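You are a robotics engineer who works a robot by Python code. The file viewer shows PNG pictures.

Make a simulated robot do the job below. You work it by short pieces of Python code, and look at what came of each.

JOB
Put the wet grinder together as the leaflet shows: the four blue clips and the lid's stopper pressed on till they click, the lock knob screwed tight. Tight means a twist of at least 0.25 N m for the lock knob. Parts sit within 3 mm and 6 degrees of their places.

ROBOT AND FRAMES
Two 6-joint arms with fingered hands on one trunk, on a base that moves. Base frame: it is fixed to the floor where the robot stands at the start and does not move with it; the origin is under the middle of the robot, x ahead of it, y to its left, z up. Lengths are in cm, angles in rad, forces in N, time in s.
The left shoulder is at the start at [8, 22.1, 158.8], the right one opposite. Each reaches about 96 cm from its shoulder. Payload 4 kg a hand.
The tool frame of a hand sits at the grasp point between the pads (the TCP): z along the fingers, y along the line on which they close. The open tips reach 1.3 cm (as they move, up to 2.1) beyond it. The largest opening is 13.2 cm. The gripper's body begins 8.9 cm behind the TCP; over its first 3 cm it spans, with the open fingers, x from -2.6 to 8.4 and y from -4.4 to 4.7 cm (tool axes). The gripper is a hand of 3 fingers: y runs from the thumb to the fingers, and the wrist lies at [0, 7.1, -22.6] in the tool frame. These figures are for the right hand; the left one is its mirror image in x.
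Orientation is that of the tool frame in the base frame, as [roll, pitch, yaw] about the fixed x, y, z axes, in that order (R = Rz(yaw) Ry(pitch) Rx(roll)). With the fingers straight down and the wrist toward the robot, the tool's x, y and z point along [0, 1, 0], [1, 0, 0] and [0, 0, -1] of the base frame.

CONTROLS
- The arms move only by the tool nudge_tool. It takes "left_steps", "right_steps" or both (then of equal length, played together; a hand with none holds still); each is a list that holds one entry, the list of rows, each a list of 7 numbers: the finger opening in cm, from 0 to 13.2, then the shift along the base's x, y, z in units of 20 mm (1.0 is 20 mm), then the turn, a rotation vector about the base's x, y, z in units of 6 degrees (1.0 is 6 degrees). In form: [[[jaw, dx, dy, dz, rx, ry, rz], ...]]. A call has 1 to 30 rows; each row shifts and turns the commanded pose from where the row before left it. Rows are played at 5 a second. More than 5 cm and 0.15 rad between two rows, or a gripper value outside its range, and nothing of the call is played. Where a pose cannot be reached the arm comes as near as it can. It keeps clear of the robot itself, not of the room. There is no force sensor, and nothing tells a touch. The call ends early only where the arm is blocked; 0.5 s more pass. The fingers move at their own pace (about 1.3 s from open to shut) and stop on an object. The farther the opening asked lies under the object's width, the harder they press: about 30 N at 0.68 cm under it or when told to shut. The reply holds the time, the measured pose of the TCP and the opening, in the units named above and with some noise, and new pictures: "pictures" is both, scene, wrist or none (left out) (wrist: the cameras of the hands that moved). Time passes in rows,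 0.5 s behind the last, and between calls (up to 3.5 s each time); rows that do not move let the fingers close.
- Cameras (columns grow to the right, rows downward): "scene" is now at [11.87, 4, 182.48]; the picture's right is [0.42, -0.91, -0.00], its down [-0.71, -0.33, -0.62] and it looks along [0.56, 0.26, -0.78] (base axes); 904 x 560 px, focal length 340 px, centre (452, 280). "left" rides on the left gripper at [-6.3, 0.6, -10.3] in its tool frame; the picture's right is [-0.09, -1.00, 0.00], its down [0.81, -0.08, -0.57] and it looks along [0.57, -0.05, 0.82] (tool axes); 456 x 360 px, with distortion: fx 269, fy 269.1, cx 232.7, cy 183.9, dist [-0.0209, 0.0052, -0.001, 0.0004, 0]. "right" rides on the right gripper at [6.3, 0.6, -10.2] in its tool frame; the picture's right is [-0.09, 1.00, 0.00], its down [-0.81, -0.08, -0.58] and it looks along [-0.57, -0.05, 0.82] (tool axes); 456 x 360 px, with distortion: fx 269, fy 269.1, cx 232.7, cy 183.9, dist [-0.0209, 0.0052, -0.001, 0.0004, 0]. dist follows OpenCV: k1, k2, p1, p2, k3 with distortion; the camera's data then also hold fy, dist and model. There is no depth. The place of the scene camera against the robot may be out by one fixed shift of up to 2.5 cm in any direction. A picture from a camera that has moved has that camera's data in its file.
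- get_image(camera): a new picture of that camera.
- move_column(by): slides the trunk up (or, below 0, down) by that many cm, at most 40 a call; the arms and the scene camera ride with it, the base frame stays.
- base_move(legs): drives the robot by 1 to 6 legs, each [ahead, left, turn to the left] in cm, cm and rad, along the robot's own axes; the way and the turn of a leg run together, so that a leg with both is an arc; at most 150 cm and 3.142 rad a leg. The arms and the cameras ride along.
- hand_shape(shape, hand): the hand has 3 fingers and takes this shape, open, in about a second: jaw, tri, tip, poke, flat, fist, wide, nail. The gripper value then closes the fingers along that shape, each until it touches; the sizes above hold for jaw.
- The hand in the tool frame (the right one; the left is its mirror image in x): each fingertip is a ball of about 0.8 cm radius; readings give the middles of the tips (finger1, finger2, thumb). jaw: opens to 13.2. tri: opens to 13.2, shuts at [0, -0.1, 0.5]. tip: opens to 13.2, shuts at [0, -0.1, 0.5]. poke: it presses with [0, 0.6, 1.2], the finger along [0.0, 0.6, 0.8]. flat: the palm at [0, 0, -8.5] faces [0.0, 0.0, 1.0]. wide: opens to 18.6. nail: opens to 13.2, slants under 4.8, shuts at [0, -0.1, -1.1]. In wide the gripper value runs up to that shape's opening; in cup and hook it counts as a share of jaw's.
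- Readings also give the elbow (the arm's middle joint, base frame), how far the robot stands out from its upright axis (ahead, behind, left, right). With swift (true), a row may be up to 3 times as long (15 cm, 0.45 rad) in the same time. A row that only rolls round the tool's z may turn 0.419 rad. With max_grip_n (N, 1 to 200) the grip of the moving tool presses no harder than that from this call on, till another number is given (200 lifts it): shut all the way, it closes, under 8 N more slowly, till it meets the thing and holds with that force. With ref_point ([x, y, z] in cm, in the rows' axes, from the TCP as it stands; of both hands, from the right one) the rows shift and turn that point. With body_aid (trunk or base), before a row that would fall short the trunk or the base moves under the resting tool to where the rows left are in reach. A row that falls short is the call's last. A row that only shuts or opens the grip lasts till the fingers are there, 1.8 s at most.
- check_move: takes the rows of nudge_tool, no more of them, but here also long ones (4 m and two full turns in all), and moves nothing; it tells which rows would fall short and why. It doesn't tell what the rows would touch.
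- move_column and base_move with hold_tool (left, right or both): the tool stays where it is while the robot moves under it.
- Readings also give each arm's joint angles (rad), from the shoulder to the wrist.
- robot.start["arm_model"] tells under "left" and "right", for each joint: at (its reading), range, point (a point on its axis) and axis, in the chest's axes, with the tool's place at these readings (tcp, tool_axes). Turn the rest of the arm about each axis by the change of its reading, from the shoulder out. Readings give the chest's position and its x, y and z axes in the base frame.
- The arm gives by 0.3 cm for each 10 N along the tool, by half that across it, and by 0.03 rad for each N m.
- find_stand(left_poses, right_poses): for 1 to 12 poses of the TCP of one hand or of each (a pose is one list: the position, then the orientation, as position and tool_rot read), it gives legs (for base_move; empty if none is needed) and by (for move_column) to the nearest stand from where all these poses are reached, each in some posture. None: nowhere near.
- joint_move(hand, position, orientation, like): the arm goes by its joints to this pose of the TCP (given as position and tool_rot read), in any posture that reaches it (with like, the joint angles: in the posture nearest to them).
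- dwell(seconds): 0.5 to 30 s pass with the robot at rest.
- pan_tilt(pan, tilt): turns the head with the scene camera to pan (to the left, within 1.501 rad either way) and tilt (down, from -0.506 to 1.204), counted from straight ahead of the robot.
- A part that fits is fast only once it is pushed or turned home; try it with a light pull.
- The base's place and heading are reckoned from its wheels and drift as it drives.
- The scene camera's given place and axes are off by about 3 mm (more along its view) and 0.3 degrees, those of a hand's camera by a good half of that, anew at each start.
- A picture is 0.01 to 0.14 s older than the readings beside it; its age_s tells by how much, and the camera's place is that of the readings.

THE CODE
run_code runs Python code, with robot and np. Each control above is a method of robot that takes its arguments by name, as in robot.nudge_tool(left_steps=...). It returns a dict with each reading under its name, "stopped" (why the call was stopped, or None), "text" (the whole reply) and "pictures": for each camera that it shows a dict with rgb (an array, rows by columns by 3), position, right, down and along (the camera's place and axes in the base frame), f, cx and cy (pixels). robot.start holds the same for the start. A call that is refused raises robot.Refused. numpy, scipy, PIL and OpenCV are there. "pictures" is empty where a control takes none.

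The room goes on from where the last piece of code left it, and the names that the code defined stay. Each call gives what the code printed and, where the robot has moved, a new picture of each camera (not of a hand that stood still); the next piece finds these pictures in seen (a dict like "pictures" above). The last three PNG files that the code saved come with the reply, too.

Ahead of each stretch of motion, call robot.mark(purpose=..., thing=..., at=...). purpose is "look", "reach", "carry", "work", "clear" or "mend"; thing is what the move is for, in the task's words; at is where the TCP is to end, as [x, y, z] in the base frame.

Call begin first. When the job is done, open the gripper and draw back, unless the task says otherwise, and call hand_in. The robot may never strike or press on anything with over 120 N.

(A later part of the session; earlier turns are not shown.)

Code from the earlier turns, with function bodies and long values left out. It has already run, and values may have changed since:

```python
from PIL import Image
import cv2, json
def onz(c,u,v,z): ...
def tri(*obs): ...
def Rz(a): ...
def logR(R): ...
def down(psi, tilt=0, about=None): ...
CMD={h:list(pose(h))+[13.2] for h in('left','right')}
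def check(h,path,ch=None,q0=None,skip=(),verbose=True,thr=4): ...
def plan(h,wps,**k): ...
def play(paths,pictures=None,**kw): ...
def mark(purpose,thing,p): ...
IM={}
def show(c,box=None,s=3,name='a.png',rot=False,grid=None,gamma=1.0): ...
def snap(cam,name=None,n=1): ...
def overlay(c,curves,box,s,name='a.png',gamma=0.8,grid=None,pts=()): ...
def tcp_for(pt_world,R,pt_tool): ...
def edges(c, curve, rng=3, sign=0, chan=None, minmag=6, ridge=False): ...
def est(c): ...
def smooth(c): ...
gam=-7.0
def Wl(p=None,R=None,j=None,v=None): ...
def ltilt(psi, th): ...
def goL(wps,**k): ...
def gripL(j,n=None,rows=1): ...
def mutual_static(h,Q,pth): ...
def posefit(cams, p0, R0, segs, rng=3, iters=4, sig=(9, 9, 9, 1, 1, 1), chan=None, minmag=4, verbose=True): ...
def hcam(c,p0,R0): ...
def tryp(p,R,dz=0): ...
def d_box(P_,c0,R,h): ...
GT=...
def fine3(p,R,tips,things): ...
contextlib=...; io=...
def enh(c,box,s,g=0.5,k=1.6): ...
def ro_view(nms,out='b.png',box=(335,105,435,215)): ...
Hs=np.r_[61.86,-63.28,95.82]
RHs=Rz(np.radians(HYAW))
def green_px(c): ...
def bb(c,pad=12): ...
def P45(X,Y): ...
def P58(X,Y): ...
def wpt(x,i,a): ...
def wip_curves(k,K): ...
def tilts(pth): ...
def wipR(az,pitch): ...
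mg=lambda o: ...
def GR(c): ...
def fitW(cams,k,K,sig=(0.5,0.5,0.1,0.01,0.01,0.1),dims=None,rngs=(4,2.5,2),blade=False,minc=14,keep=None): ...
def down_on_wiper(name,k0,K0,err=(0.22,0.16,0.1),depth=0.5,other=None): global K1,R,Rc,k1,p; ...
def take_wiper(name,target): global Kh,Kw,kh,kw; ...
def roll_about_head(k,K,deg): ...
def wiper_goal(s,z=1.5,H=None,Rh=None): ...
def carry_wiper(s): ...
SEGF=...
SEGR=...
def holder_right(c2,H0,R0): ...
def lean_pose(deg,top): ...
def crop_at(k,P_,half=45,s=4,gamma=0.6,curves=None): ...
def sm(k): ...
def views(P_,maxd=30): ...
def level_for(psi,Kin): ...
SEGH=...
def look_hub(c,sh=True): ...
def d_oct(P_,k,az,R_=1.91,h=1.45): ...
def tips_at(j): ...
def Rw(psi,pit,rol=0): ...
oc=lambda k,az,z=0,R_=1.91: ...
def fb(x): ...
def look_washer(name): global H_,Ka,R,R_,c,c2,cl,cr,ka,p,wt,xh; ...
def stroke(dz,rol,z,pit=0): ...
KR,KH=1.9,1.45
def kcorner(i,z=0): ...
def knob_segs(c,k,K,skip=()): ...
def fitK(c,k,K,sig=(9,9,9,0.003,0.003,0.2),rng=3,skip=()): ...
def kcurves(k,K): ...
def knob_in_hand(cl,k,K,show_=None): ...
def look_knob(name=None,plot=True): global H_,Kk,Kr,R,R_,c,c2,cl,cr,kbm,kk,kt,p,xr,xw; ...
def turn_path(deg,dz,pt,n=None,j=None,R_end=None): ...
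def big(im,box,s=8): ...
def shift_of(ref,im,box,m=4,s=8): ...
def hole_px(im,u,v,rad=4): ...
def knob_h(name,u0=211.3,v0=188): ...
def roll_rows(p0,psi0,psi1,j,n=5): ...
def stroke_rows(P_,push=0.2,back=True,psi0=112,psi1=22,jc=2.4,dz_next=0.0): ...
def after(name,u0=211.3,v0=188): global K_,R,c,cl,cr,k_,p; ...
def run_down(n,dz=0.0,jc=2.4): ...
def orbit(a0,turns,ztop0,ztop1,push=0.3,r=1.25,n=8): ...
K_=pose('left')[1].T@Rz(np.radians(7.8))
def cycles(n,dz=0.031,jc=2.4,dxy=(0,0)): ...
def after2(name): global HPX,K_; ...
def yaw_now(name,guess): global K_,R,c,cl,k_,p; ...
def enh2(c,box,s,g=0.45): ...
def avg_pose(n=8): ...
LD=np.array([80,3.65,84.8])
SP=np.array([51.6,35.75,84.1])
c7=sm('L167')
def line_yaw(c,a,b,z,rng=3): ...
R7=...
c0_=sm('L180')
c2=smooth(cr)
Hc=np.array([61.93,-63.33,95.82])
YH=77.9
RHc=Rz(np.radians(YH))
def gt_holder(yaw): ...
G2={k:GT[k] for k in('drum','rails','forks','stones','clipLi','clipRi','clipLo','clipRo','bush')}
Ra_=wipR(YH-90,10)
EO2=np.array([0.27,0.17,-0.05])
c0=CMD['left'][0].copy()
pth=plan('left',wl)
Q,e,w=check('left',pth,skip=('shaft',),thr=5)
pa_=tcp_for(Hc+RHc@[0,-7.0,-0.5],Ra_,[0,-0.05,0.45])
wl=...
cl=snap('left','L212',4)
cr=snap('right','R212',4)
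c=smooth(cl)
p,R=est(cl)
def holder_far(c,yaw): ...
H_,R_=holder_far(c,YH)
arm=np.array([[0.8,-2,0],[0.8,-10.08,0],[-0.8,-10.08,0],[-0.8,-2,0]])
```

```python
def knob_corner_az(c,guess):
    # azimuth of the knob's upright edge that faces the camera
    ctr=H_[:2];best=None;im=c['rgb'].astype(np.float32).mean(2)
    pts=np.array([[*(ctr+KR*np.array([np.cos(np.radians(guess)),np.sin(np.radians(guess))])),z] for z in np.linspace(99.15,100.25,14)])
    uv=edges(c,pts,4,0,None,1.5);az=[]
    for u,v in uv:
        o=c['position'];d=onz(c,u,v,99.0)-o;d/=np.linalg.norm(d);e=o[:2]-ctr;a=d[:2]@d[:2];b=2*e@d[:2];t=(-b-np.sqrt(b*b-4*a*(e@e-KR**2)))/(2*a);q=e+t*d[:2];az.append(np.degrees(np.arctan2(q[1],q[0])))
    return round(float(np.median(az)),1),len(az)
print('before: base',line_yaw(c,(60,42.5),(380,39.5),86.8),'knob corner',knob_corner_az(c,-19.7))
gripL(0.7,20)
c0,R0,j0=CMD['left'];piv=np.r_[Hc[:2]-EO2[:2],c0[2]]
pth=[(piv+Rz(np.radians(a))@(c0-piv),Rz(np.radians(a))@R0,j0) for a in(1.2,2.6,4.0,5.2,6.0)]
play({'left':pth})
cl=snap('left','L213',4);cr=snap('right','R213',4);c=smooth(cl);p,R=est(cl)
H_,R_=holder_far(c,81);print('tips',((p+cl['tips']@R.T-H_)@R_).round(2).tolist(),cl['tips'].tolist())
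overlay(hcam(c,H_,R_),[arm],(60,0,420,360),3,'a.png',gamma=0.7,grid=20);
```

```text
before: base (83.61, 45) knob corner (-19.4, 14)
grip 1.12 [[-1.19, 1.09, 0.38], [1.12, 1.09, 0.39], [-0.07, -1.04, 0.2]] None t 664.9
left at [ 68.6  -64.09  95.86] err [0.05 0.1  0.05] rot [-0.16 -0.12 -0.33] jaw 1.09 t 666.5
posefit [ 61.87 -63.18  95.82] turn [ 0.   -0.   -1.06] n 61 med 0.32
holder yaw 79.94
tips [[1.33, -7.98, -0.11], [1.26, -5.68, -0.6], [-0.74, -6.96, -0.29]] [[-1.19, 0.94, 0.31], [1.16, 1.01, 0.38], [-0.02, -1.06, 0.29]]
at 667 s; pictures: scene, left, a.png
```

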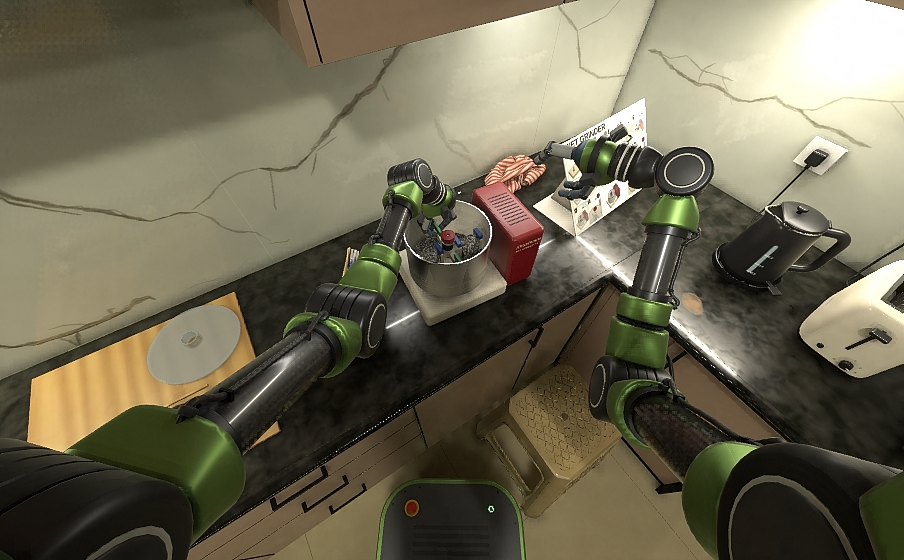

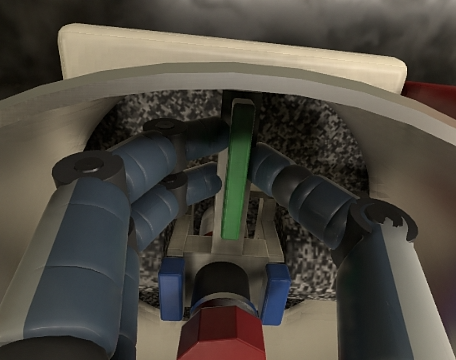

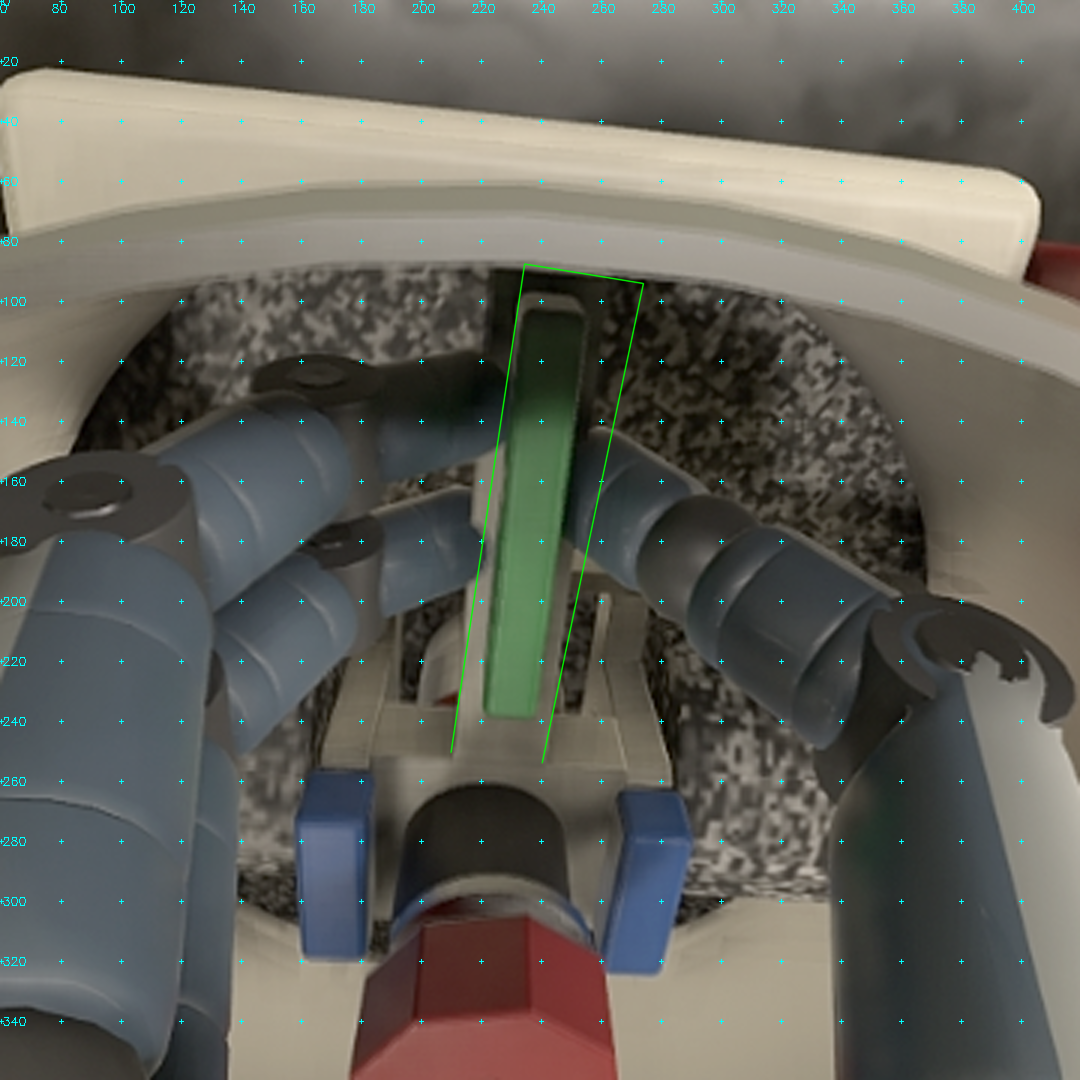

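```python
H_,R_=holder_far(c,83.5);print('tips',((p+cl['tips']@R.T-H_)@R_).round(2).tolist())
print('base',line_yaw(c,(82,23.3),(385,55),86.8),'knob corner',knob_corner_az(c,-19.7))
c2=smooth(cr);Hr,Rr=posefit([c2],np.array([61.8,-63.25,95.82]),Rz(np.radians(83.5)),SEGR,rng=2,sig=(0.2,9,0.02,0.003,0.01,0.05))
Image.fromarray(np.hstack([overlay(hcam(c,H_,R_),[arm],(150,70,310,360),3,None,gamma=0.7,grid=20),show(cr,(170,120,290,265),6,None,gamma=0.7)])).save('a.png')
```

```text
posefit [ 61.82 -63.4   95.82] turn [ 0.02 -0.01  0.31] n 81 med 0.22
holder yaw 83.81
tips [[1.01, -8.08, -0.12], [1.08, -5.78, -0.6], [-0.99, -6.92, -0.3]]
base (83.53, 60) knob corner (-18.1, 14)
posefit [ 61.8  -63.3   95.82] turn [ 0.   -0.02 -0.07] n 43 med 0.12
at 667 s; pictures: a.png
```

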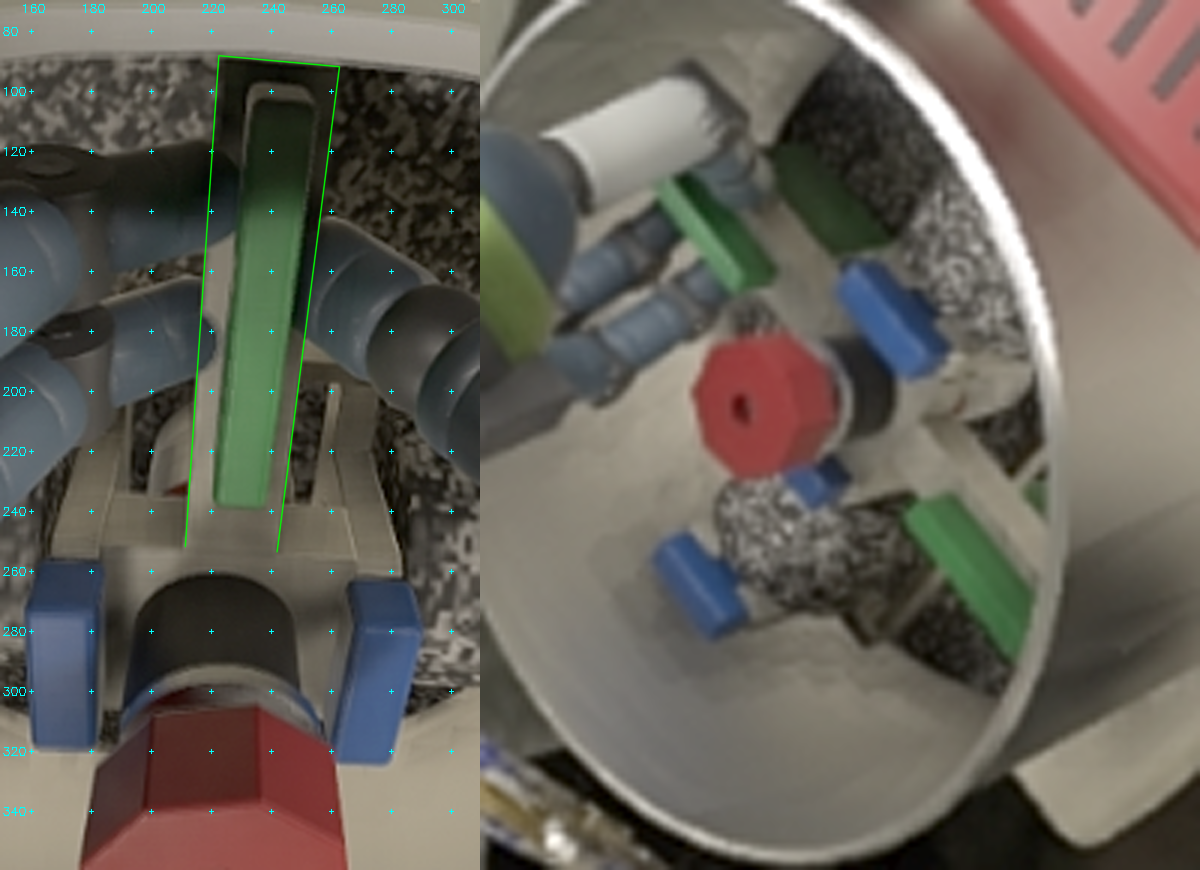

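```python
mark('clear','roller holder',CMD['left'][0]+[0,0,8])
gripL(2.8,20)
cl=snap('left','L214',5);cr=snap('right','R214',6);c=smooth(cl);p,R=est(cl)
H_,R_=holder_far(c,83.5);print('base',line_yaw(c,(82,23.3),(385,55),86.8))
for nm in('L212','L213','L214'):
    c_=sm(nm);k2=np.r_[H_[:2],100.42];K2=Rz(np.radians(25.5))
    sg=[(kcorner(i),kcorner(i+1),0,(1,-0.3,0)) for i in(6,7,0)]+[(kcorner(i,-KH),kcorner(i+1,-KH),0,(1,-1,0)) for i in(6,7,0)]+[(kcorner(i,-0.1),kcorner(i,-1.35),0,None) for i in(7,0)]+[(kcorner(i,-0.1),kcorner(i,-1.35),0,(1,-1,0)) for i in(6,1)]
    k2,K2=posefit([c_],k2,K2,sg,rng=3,sig=(9,9,0.1,0.003,0.003,0.2),minmag=1.5,verbose=False);print(nm,k2,np.degrees(np.arctan2(K2[1,0],K2[0,0])))
Image.fromarray(np.hstack([overlay(c_,kcurves(k2,K2),(160,250,290,360),7,None,gamma=0.7),show(IM['R211'],(195,168,235,208),19,None,gamma=0.7)[:770] if False else cv2.resize(np.vstack([show(IM['R212'],(195,168,235,208),10,None,gamma=0.7),show(cr,(195,168,235,208),10,None,gamma=0.7)]),(385,770))])).save('a.png')
print(shift_of(IM['R212']['rgb'],cr['rgb'],(240,35,300,90)))
```

```text
grip 2.85 [[-1.25, 2.25, 0.45], [1.24, 2.24, 0.51], [0.0, -2.29, 0.43]] None t 668.5
posefit [ 61.83 -63.34  95.81] turn [0.01 0.02 0.63] n 90 med 0.29
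holder yaw 84.13
base (83.58, 56)
L212 [ 61.95 -63.47 100.46] 26.274678448714837
L213 [ 61.76 -63.38 100.38] 26.53245540076337
L214 [ 61.85 -63.38 100.34] 27.520743997614606
(array([0.04, 0.06]), np.float32(0.997253))
at 669 s; pictures: scene, left, a.png
```

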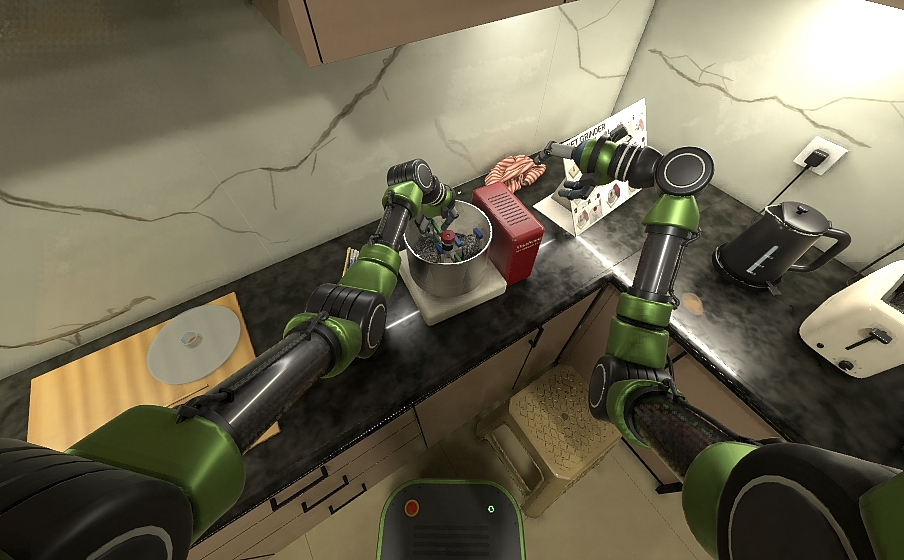

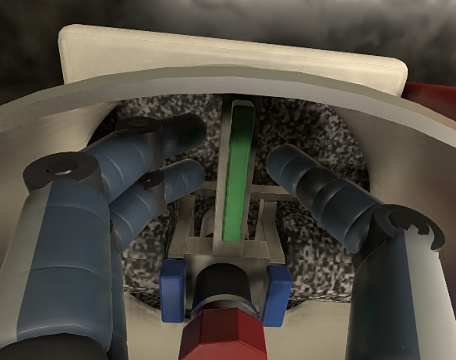

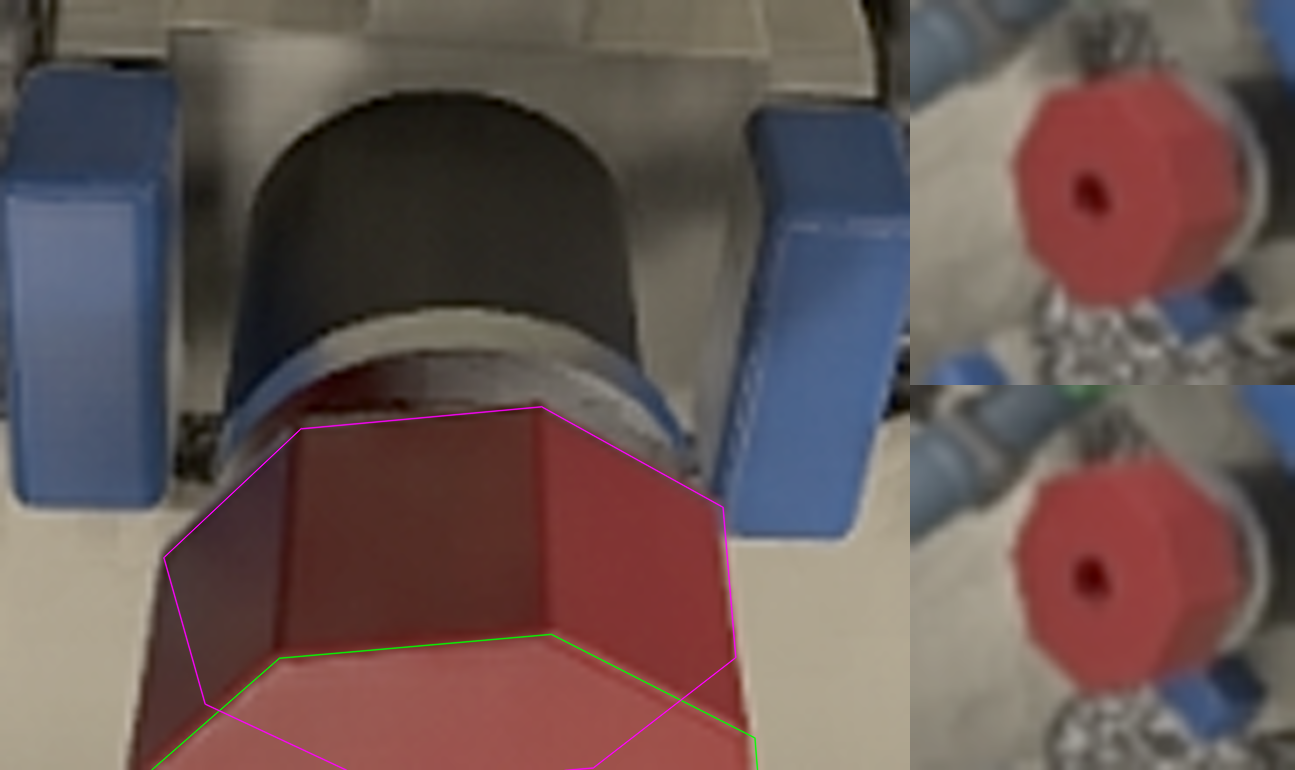

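```python
def knob_right(nm):
    c_=sm(nm);k2=np.r_[onz(c_,213.1,187.3,100.42)[:2],100.42];K2=Rz(np.radians(26.3));o=K2.T@(c_['position']-k2);sg=[]
    for i in range(8):
        n=np.array([np.cos(np.radians(45*i+22.5)),np.sin(np.radians(45*i+22.5)),0]);vis=(o-kcorner(i))@n
        sg.append((kcorner(i),kcorner(i+1),0,(1,-1,0)) if vis<0 else (kcorner(i,-KH),kcorner(i+1,-KH),0,(1,-1,0)))
    k2,K2=posefit([c_],k2,K2,sg,rng=2,sig=(9,9,0.01,0.001,0.001,0.5),minmag=1.5,verbose=False);return np.degrees(np.arctan2(K2[1,0],K2[0,0])).round(2)
print([(n,knob_right(n)) for n in('R212','R213','R214')])
ims=[crop_at(k,LD-[0,0,1],half=60,s=3,gamma=0.8) for k in('L0','R10','R12','R14','R34','R35','L79','L81')]
Image.fromarray(np.vstack([np.hstack(ims[i:i+4]) for i in(0,4)])).save('a.png')
ims=[crop_at(k,SP-[0,0,1],half=36,s=5,gamma=0.7) for k in('L3','L8','L33','L69','L70','L101','L102','L129')]
Image.fromarray(np.vstack([np.hstack(ims[i:i+4]) for i in(0,4)])).save('b.png')
Image.fromarray(np.hstack([show(IM['L0'],None,2,None),show(IM['R14'],None,2,None)])).save('c.png')
```

```text
[('R212', np.float64(26.07)), ('R213', np.float64(28.69)), ('R214', np.float64(28.53))]
at 669 s; pictures: a.png, b.png, c.png
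```

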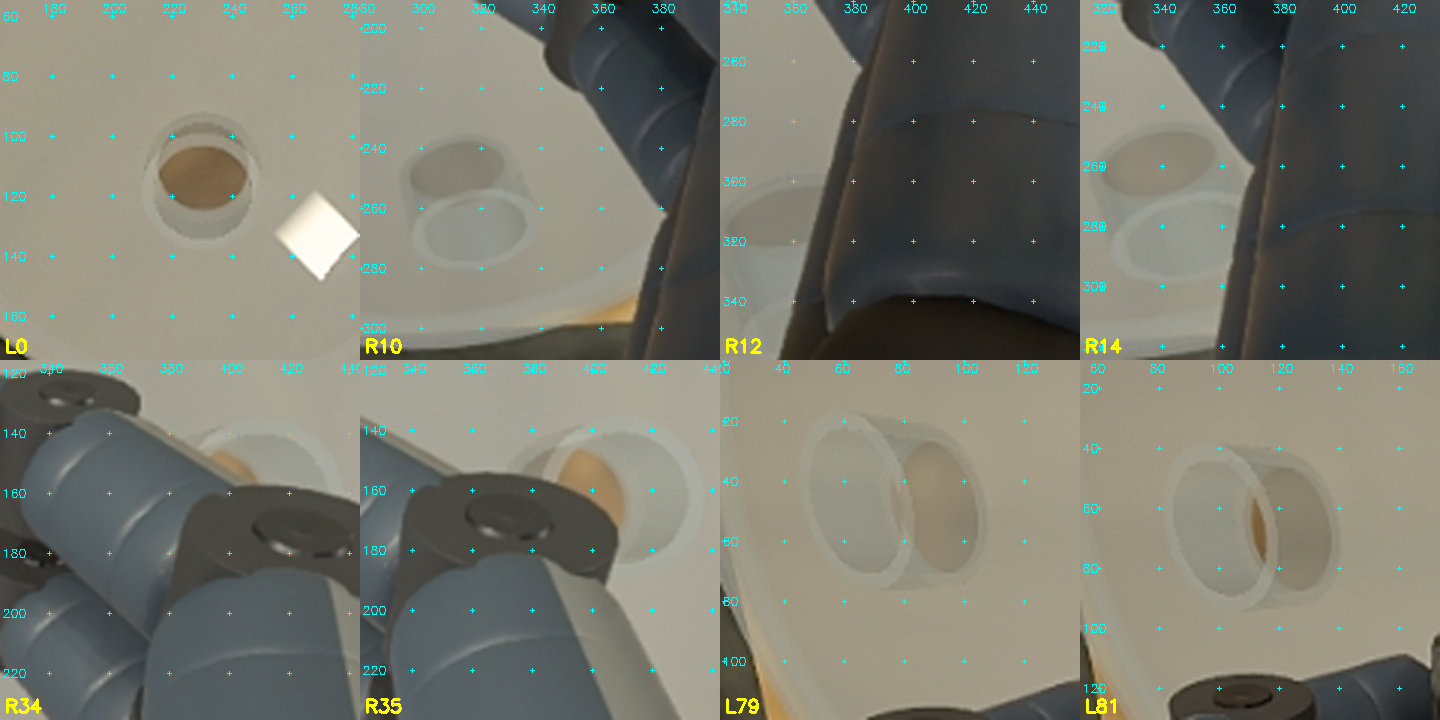

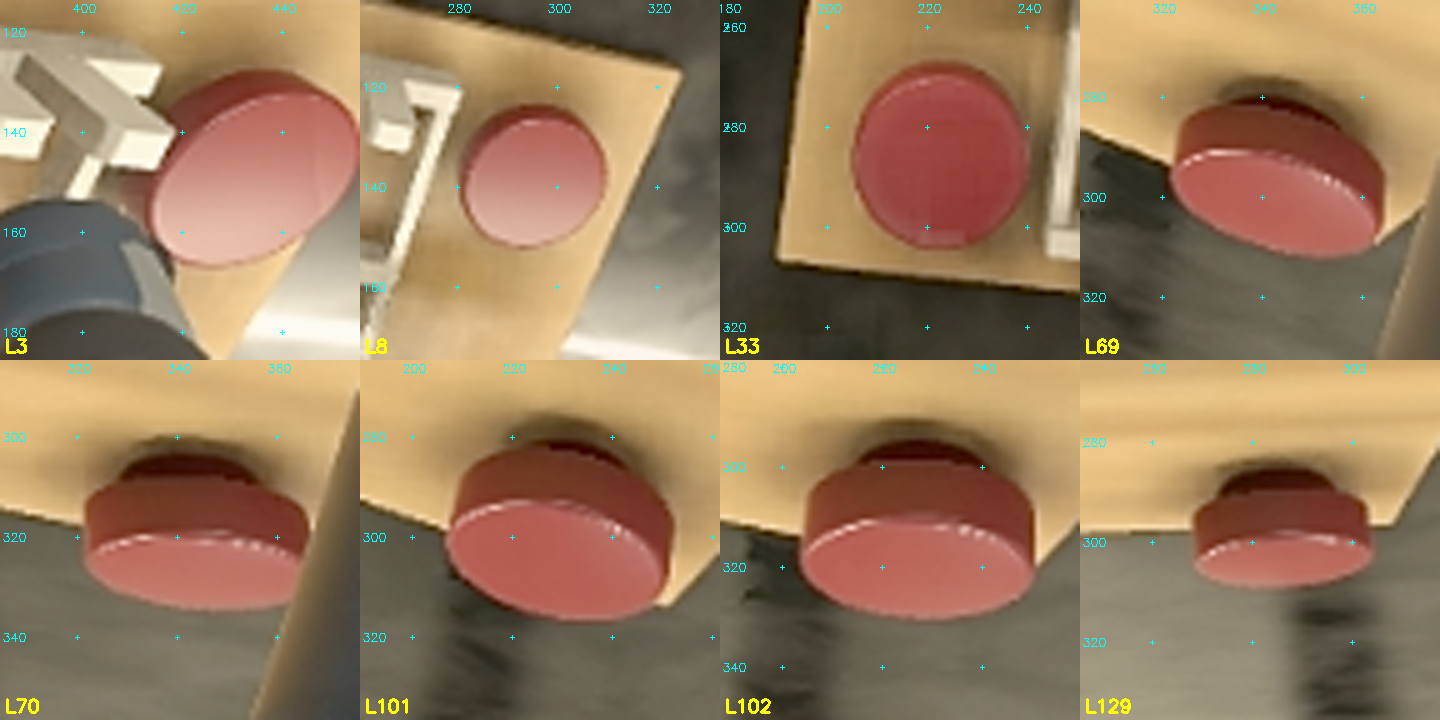

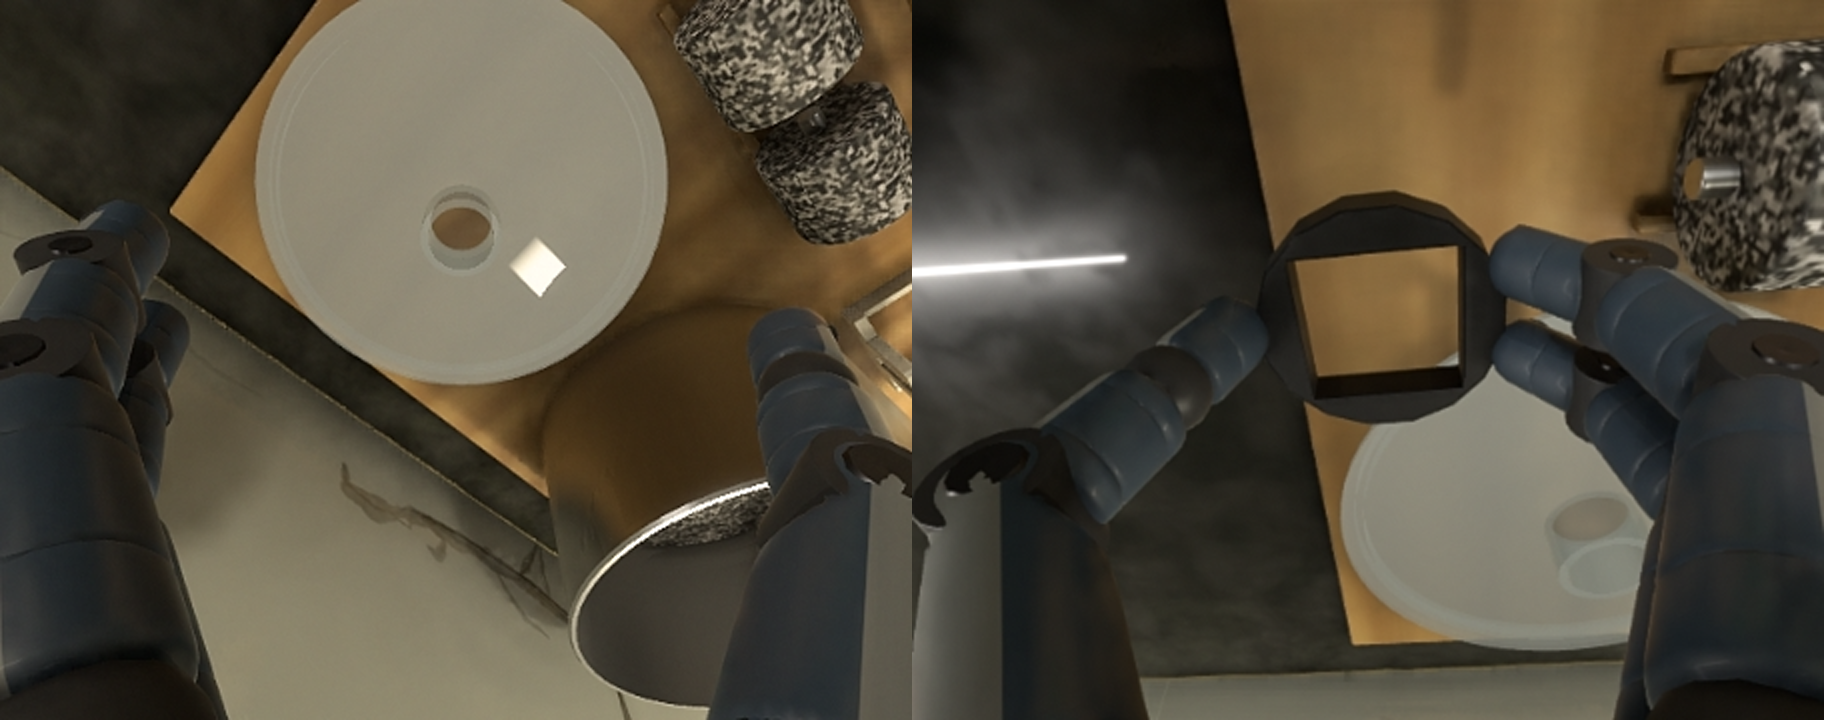

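```python
YH=84.0;RHc=Rz(np.radians(YH));G2.update(gt_holder(YH));c0=CMD['left'][0].copy();PK2=np.array([61.65,-63.44,100.15])
wl=[Wl(c0+[0,0,2.3],None,2.8,1.5),Wl(c0+[-0.4,0.05,4.6],wipR(YH-89,9),4.3,1.5),Wl(PK2+[2.8,-0.2,1.6],wipR(1,3),4.3,1.5),Wl(PK2+[0.3,0,1.2],down(94),4.3,1.2),Wl(PK2,down(94.5),4.3,1.0)]
pth=plan('left',wl);Q,e,w=check('left',pth,skip=('shaft',),thr=5)
print([min((v[0],k) for k,v in fine3(p_+EO2,R_,tips_at(j),G2).items()) for p_,R_,j in pth])
mark('mend','red lock knob',PK2)
goL(wl,skip=('shaft',),minclr=0.5)
k_=np.array([-0.08,0,-0.3]);ya=yaw_now('L215',27)
gripL(2.4,15)
play({'left':[(PK2.copy(),down(94.5-a),2.4) for a in(2,5,9,13,17,20)]})
pa,Ra=avg_pose(3);yb=yaw_now('L216',25)
gripL(4.3,15)
pb,Rb_=avg_pose(3);print('spring back',pb-pa,np.degrees(logR(Rb_@Ra.T)));yc=yaw_now('L217',25)
cr=snap('right','R217',4)
H_,R_=posefit([c],Hc,RHc,SEGH[:2]+[((0.39,-4.2,1.5),(0.39,-7.5,1.5),0,(-1,2,-1)),((-0.39,-4.2,1.5),(-0.39,-7.5,1.5),0,(-1,2,-1)),((0.39,5,1.5),(0.39,9.5,1.5),0,(-1,2,-1)),((-0.39,5,1.5),(-0.39,9.5,1.5),0,(-1,2,-1))]+SEGH[2:],rng=4,sig=(9,9,0.02,0.003,0.003,0.1));print('holder',np.degrees(np.arctan2(R_[1,0],R_[0,0])))
overlay(c,kcurves(p+R@k_,R@K_)+[arm@R_.T+H_],(130,0,340,280),3,'a.png',gamma=0.7);
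```

```text
left rows 12 ikerr 0.00@10 margins [1.62 1.37 0.84 2.39 0.68 0.49] maxdq 0.08 qend [-0.25  0.69  1.19  0.41 -1.31  2.51] {'gdrum': (1.2, 'fing', 1)}
[(0.64, 'arm'), (0.67, 'arm'), (1.05, 'wipF'), (1.31, 'drum'), (2.02, 'drum'), (1.62, 'knob'), (0.7, 'knob'), (0.3, 'knob'), (0.23, 'knob'), (0.35, 'knob'), (0.3, 'knob'), (0.29, 'knob')]
left rows 12 ikerr 0.00@10 margins [1.62 1.37 0.84 2.39 0.68 0.49] maxdq 0.08 qend [-0.25  0.69  1.19  0.41 -1.31  2.51] {'gdrum': (1.2, 'fing', 1)}
left at [ 61.72 -63.31 100.  ] err [ 0.07  0.13 -0.15] rot [-0.09 -0.06 -0.19] jaw 4.37 t 671.3
posefit [-0.04 -0.08 -0.27] turn [-0.23 -1.31 -0.48] n 165 med 0.27
knob yaw 27.5 hand psi 94.25 rot err [-0.14 -0.04 -0.25] [-0.04 -0.08 -0.27] [[-1.25, 3.01, 0.47], [1.18, 2.98, 0.5], [0.04, -3.18, 0.4]]
grip 3.09 [[-1.25, 2.06, 0.49], [1.19, 2.28, 0.5], [-0.03, -2.33, 0.27]] None t 672.8
left at [ 62.03 -63.3  100.09] err [ 0.38  0.14 -0.06] rot [-0.26 -0.17  0.67] jaw 3.04 t 674.6
posefit [-0.34 -0.07 -0.68] turn [-0.01  0.71  4.53] n 60 med 0.58
knob yaw 20.5 hand psi 75.18 rot err [-0.25 -0.23  0.68] [-0.34 -0.07 -0.68] [[-1.13, 1.92, 0.41], [1.16, 2.17, 0.48], [-0.03, -2.33, 0.27]]
grip 4.25 [[-1.13, 2.9, 0.52], [1.24, 2.89, 0.46], [0.02, -3.03, 0.41]] None t 675.9
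spring back [-0.42  0.23  0.07] [ 0.2   0.09 -0.89]
posefit [-0.01 -0.12 -0.23] turn [-0.85 -1.55 -1.64] n 150 med 0.34
knob yaw 26.6 hand psi 74.31 rot err [-0.09 -0.17 -0.19] [-0.01 -0.12 -0.23] [[-1.13, 2.9, 0.52], [1.24, 2.89, 0.46], [0.02, -3.03, 0.41]]
posefit [ 61.81 -63.29  95.82] turn [-0.08  0.01 -0.88] n 129 med 0.19
holder 83.12237803636637
at 676 s; pictures: scene, left, a.png
```

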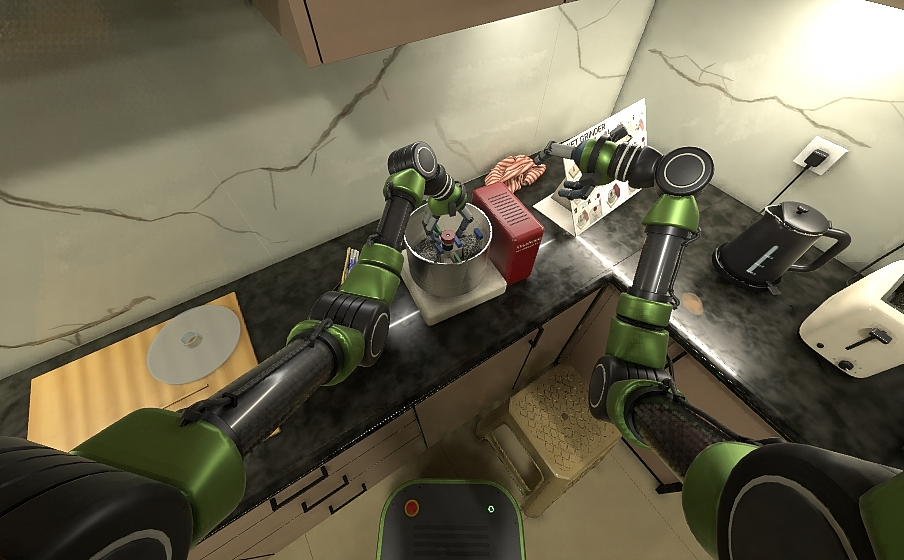

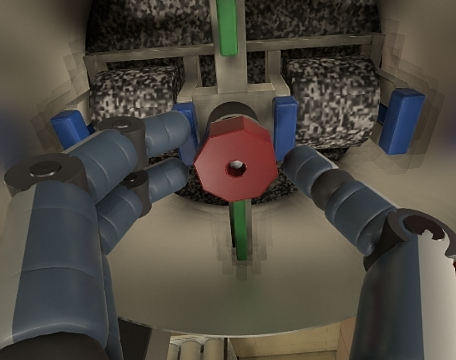

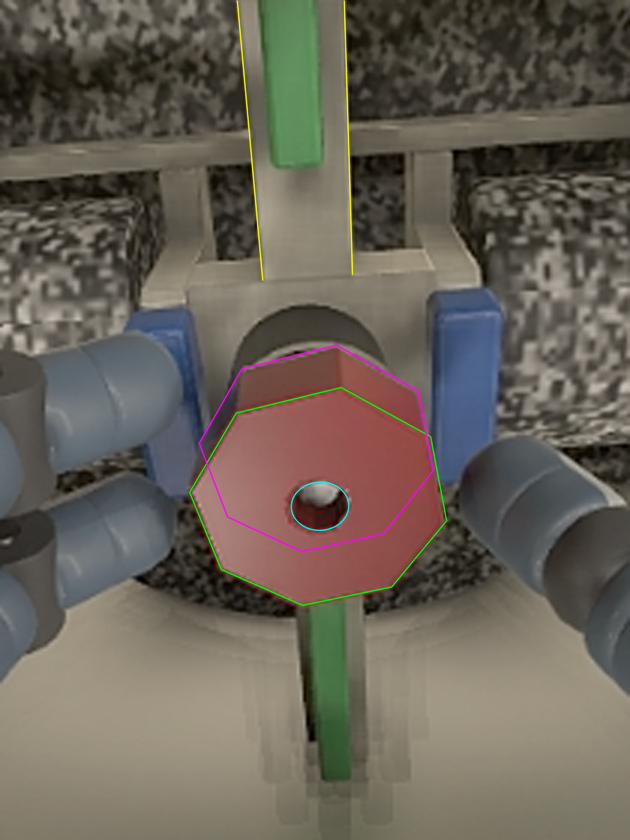

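```python
c79,c81,c00=sm('L79'),sm('L81'),sm('L0')
t=tri((c79,64.5,46),(c81,101.5,64.5),(c00,229.5,118));print('neck top',t)
t2=tri((c79,92.5,48.5),(c81,124.5,66.5),(c00,230.5,110));print('neck foot',t2)
def stretch(c,box,s,lo=None,hi=None):
    o=show(c,box,s,None).astype(np.float32);g=o.mean(2);lo=np.percentile(g,20) if lo is None else lo;hi=np.percentile(g,97) if hi is None else hi
    return np.clip((o-lo+8)/(hi-lo+16)*255,0,255).astype(np.uint8)
Image.fromarray(np.hstack([stretch(c79,(0,0,200,200),4),stretch(c00,(120,0,345,200),4)])).save('a.png')
Image.fromarray(np.vstack([stretch(IM['R14'],(205,240,375,330),8),stretch(IM['R10'],(205,240,375,330),8)])).save('b.png')
```

```text
L0 no smooth 'tR'
neck top (array([79.02,  3.36, 86.03]), [0.07, 0.33, 0.37])
neck foot (array([78.97,  3.44, 83.71]), [0.12, 0.28, 0.36])
at 676 s; pictures: a.png, b.png
```

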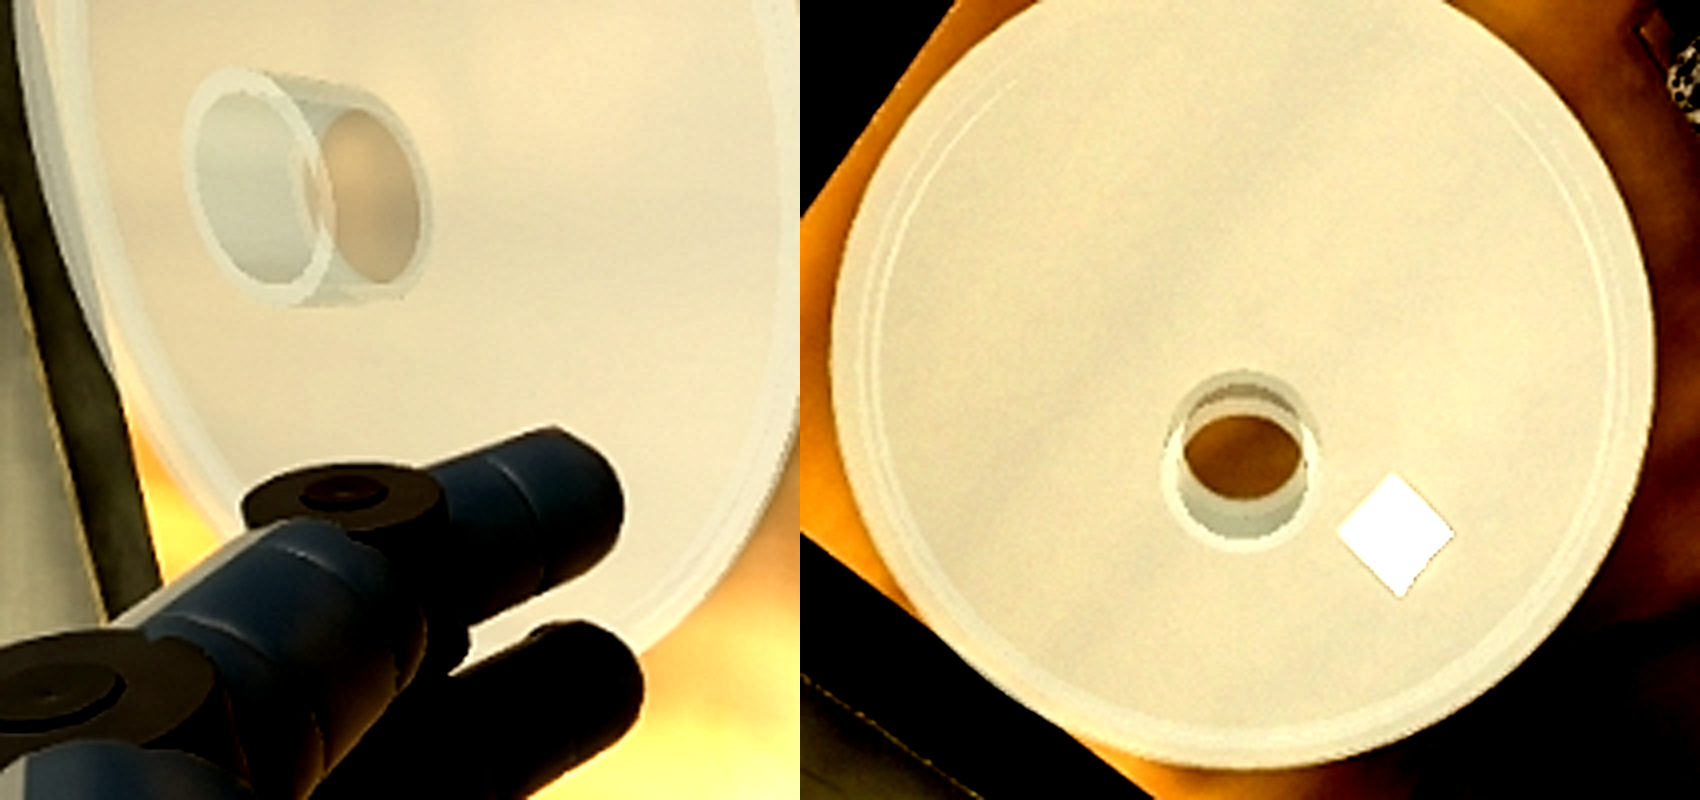

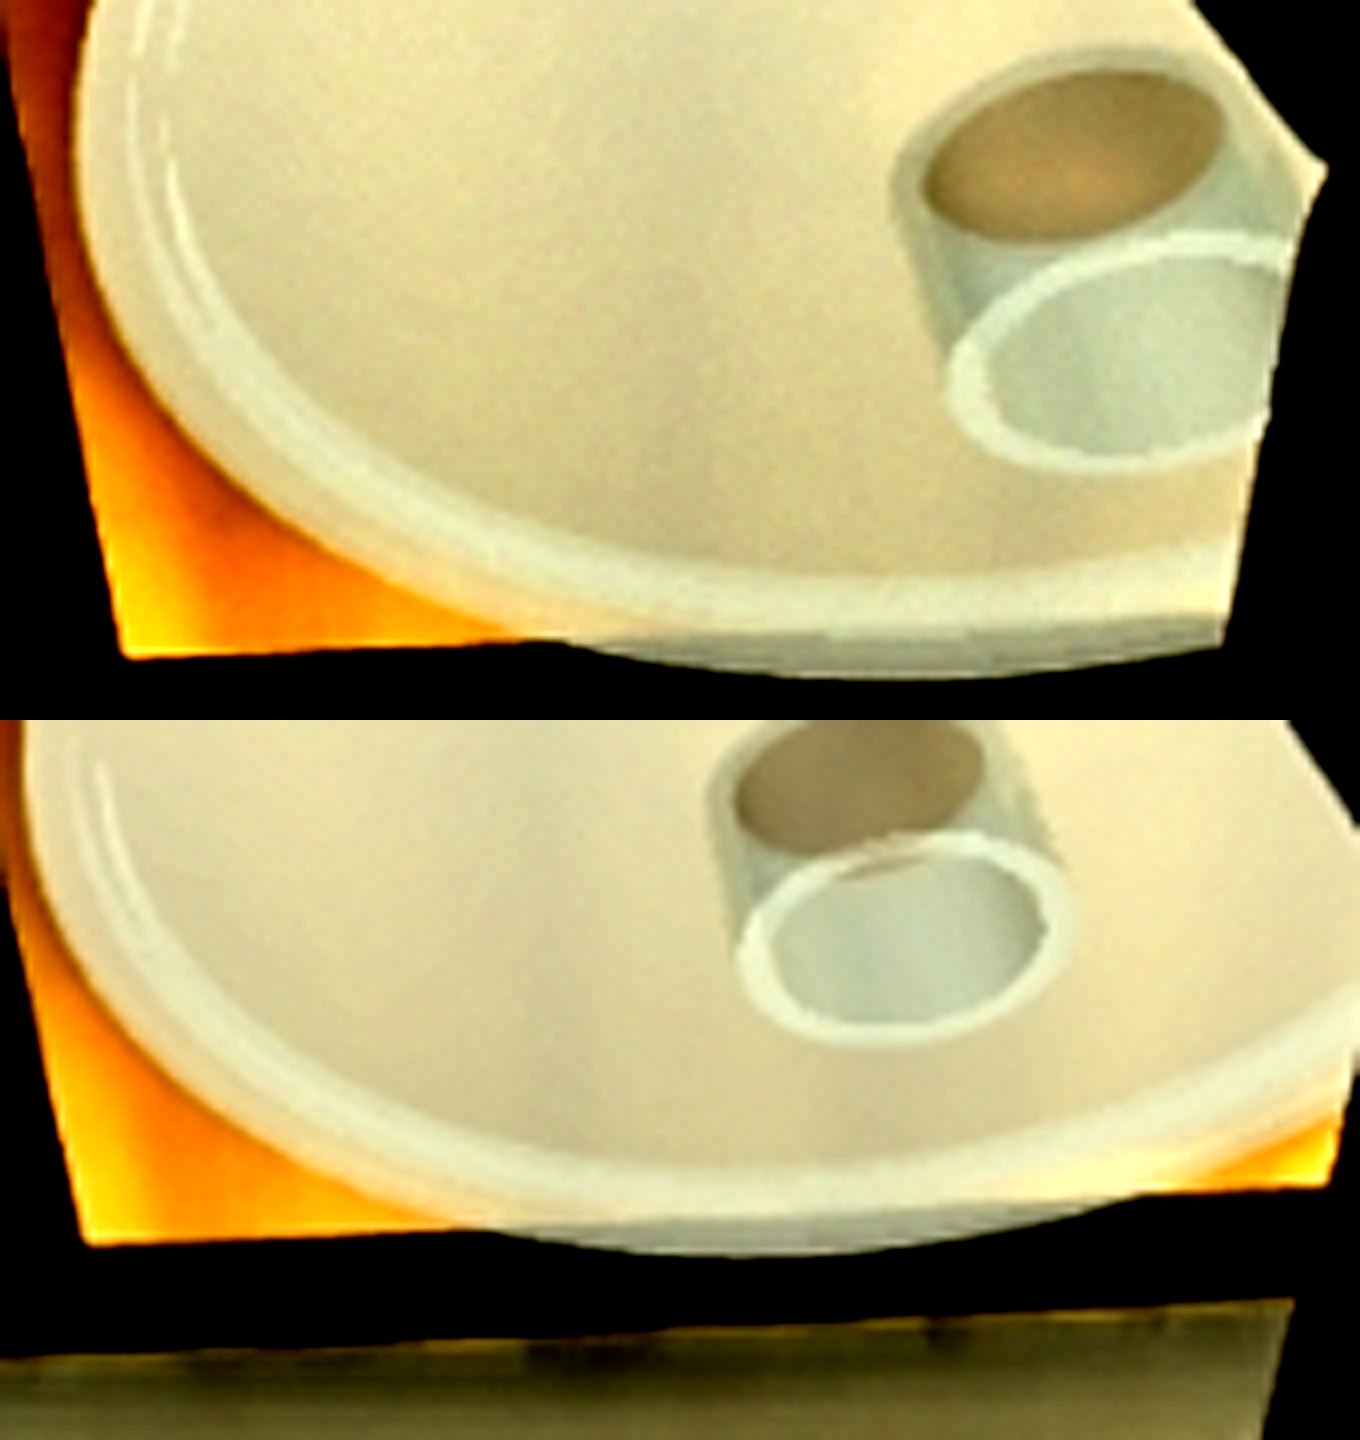

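```python
for z in(84.6,85.0,85.4): print(z,onz(c79,64.5,46,z),onz(c81,101.5,64.5,z),onz(c79,92.5,48.5,z-2.3))
LD=np.array([79.75,3.6,85.0])
for psi in(90,110,130,150): print(psi,tryp(LD+[0,0,0],down(psi)),tryp(LD+[0,0,4],down(psi)))
Rl=down(115);hov=LD+[0,0,3.6]-[0.25,0.2,0];c0=CMD['left'][0].copy()
wl=[Wl(c0+[0,0,3.2],None,4.3,2.5),Wl((62,-58,107),ltilt(80,-2),4.3),Wl((64,-46,108.5),ltilt(88,-4),4.7),Wl((70,-20,108),ltilt(104,-5),4.7),Wl(hov+[-2,-5,9],ltilt(113,-2),4.7),Wl(hov,Rl,4.7,2.0)]
pth=plan('left',wl);Q,e,w=check('left',pth,thr=5);print(mutual_static('left',Q,pth))
```

```text
84.6 [80.84  3.35 84.6 ] [80.55  3.13 84.6 ] [80.44  3.39 82.3 ]
85.0 [80.3   3.35 85.  ] [80.09  3.1  85.  ] [79.97  3.39 82.7 ]
85.4 [79.76  3.35 85.4 ] [79.63  3.07 85.4 ] [79.51  3.38 83.1 ]
90 [([0.95, 0.86, 0.43, 0.65, -1.57, 1.12], 0.4, 2)] [([0.95, 0.77, 0.72, 0.66, -1.73, 1.24], 0.28, 4)]
110 [([0.96, 0.69, 0.74, 0.7, -1.47, 1.47], 0.53, 4)] [([0.96, 0.66, 0.92, 0.7, -1.58, 1.57], 0.42, 4)]
130 [([0.95, 0.58, 0.93, 0.68, -1.31, 1.8], 0.7, 4)] [([0.95, 0.57, 1.07, 0.66, -1.41, 1.88], 0.6, 4)]
150 [([0.93, 0.5, 1.06, 0.57, -1.13, 2.16], 0.85, 5)] [([0.93, 0.5, 1.19, 0.54, -1.24, 2.23], 0.77, 4)]
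left rows 28 ikerr 0.00@24 margins [0.91 1.41 0.62 2.16 0.1  0.64] maxdq 0.14 qend [ 0.95  0.62  0.97  0.7  -1.54  1.64] {'shaft': (0.9, 'tip', 0), 'gdrum': (3.0, 'tip', 4), 'cabR': (4.2, 'wrist', 6), 'cup': (3.6, 'tip', 14)}
(np.float64(15.1), 'palm', 'tip', 1)
at 676 s; pictures: none, as the robot has not moved
```

```python
LD=np.array([80.1,3.25,85.1]);hov=LD+[0,0,3.4]-[0.25,0.2,0]
wl=[Wl(c0+[0,0,3.2],None,4.3,2.5),Wl((62,-58,107),ltilt(82,-3),4.3),Wl((64,-46,108.5),ltilt(92,-8),4.7),Wl((70,-20,108),ltilt(110,-10),4.7),Wl(hov+[-2,-5,9],ltilt(115,-4),4.7),Wl(hov,Rl,4.7,2.0)]
mark('reach','lid',LD)
goL(wl,skip=('shaft',),minclr=1.5)
cl=snap('left','L218',6);cr=snap('right','R218',6);cs=snap('scene','S218',4);c=smooth(cl);p,R=est(cl)
o=stretch(cl,(0,0,456,360),3,lo=110,hi=190);Image.fromarray(np.ascontiguousarray(o)).save('a.png');print(cl['rgb'][60,200],cl['rgb'][130,235])
```

```text
left rows 28 ikerr 0.00@24 margins [0.92 1.41 0.55 2.17 0.18 0.62] maxdq 0.15 qend [ 0.95  0.63  0.95  0.7  -1.53  1.64] {'gdrum': (3.0, 'tip', 4), 'cup': (3.6, 'tip', 14)}
left at [80.    3.24 88.52] err [0.15 0.19 0.02] rot [-0.17 -0.27 -0.35] jaw 4.65 t 682.8
[156 147 124] [125 112  87]
at 683 s; pictures: scene, left, a.png
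```

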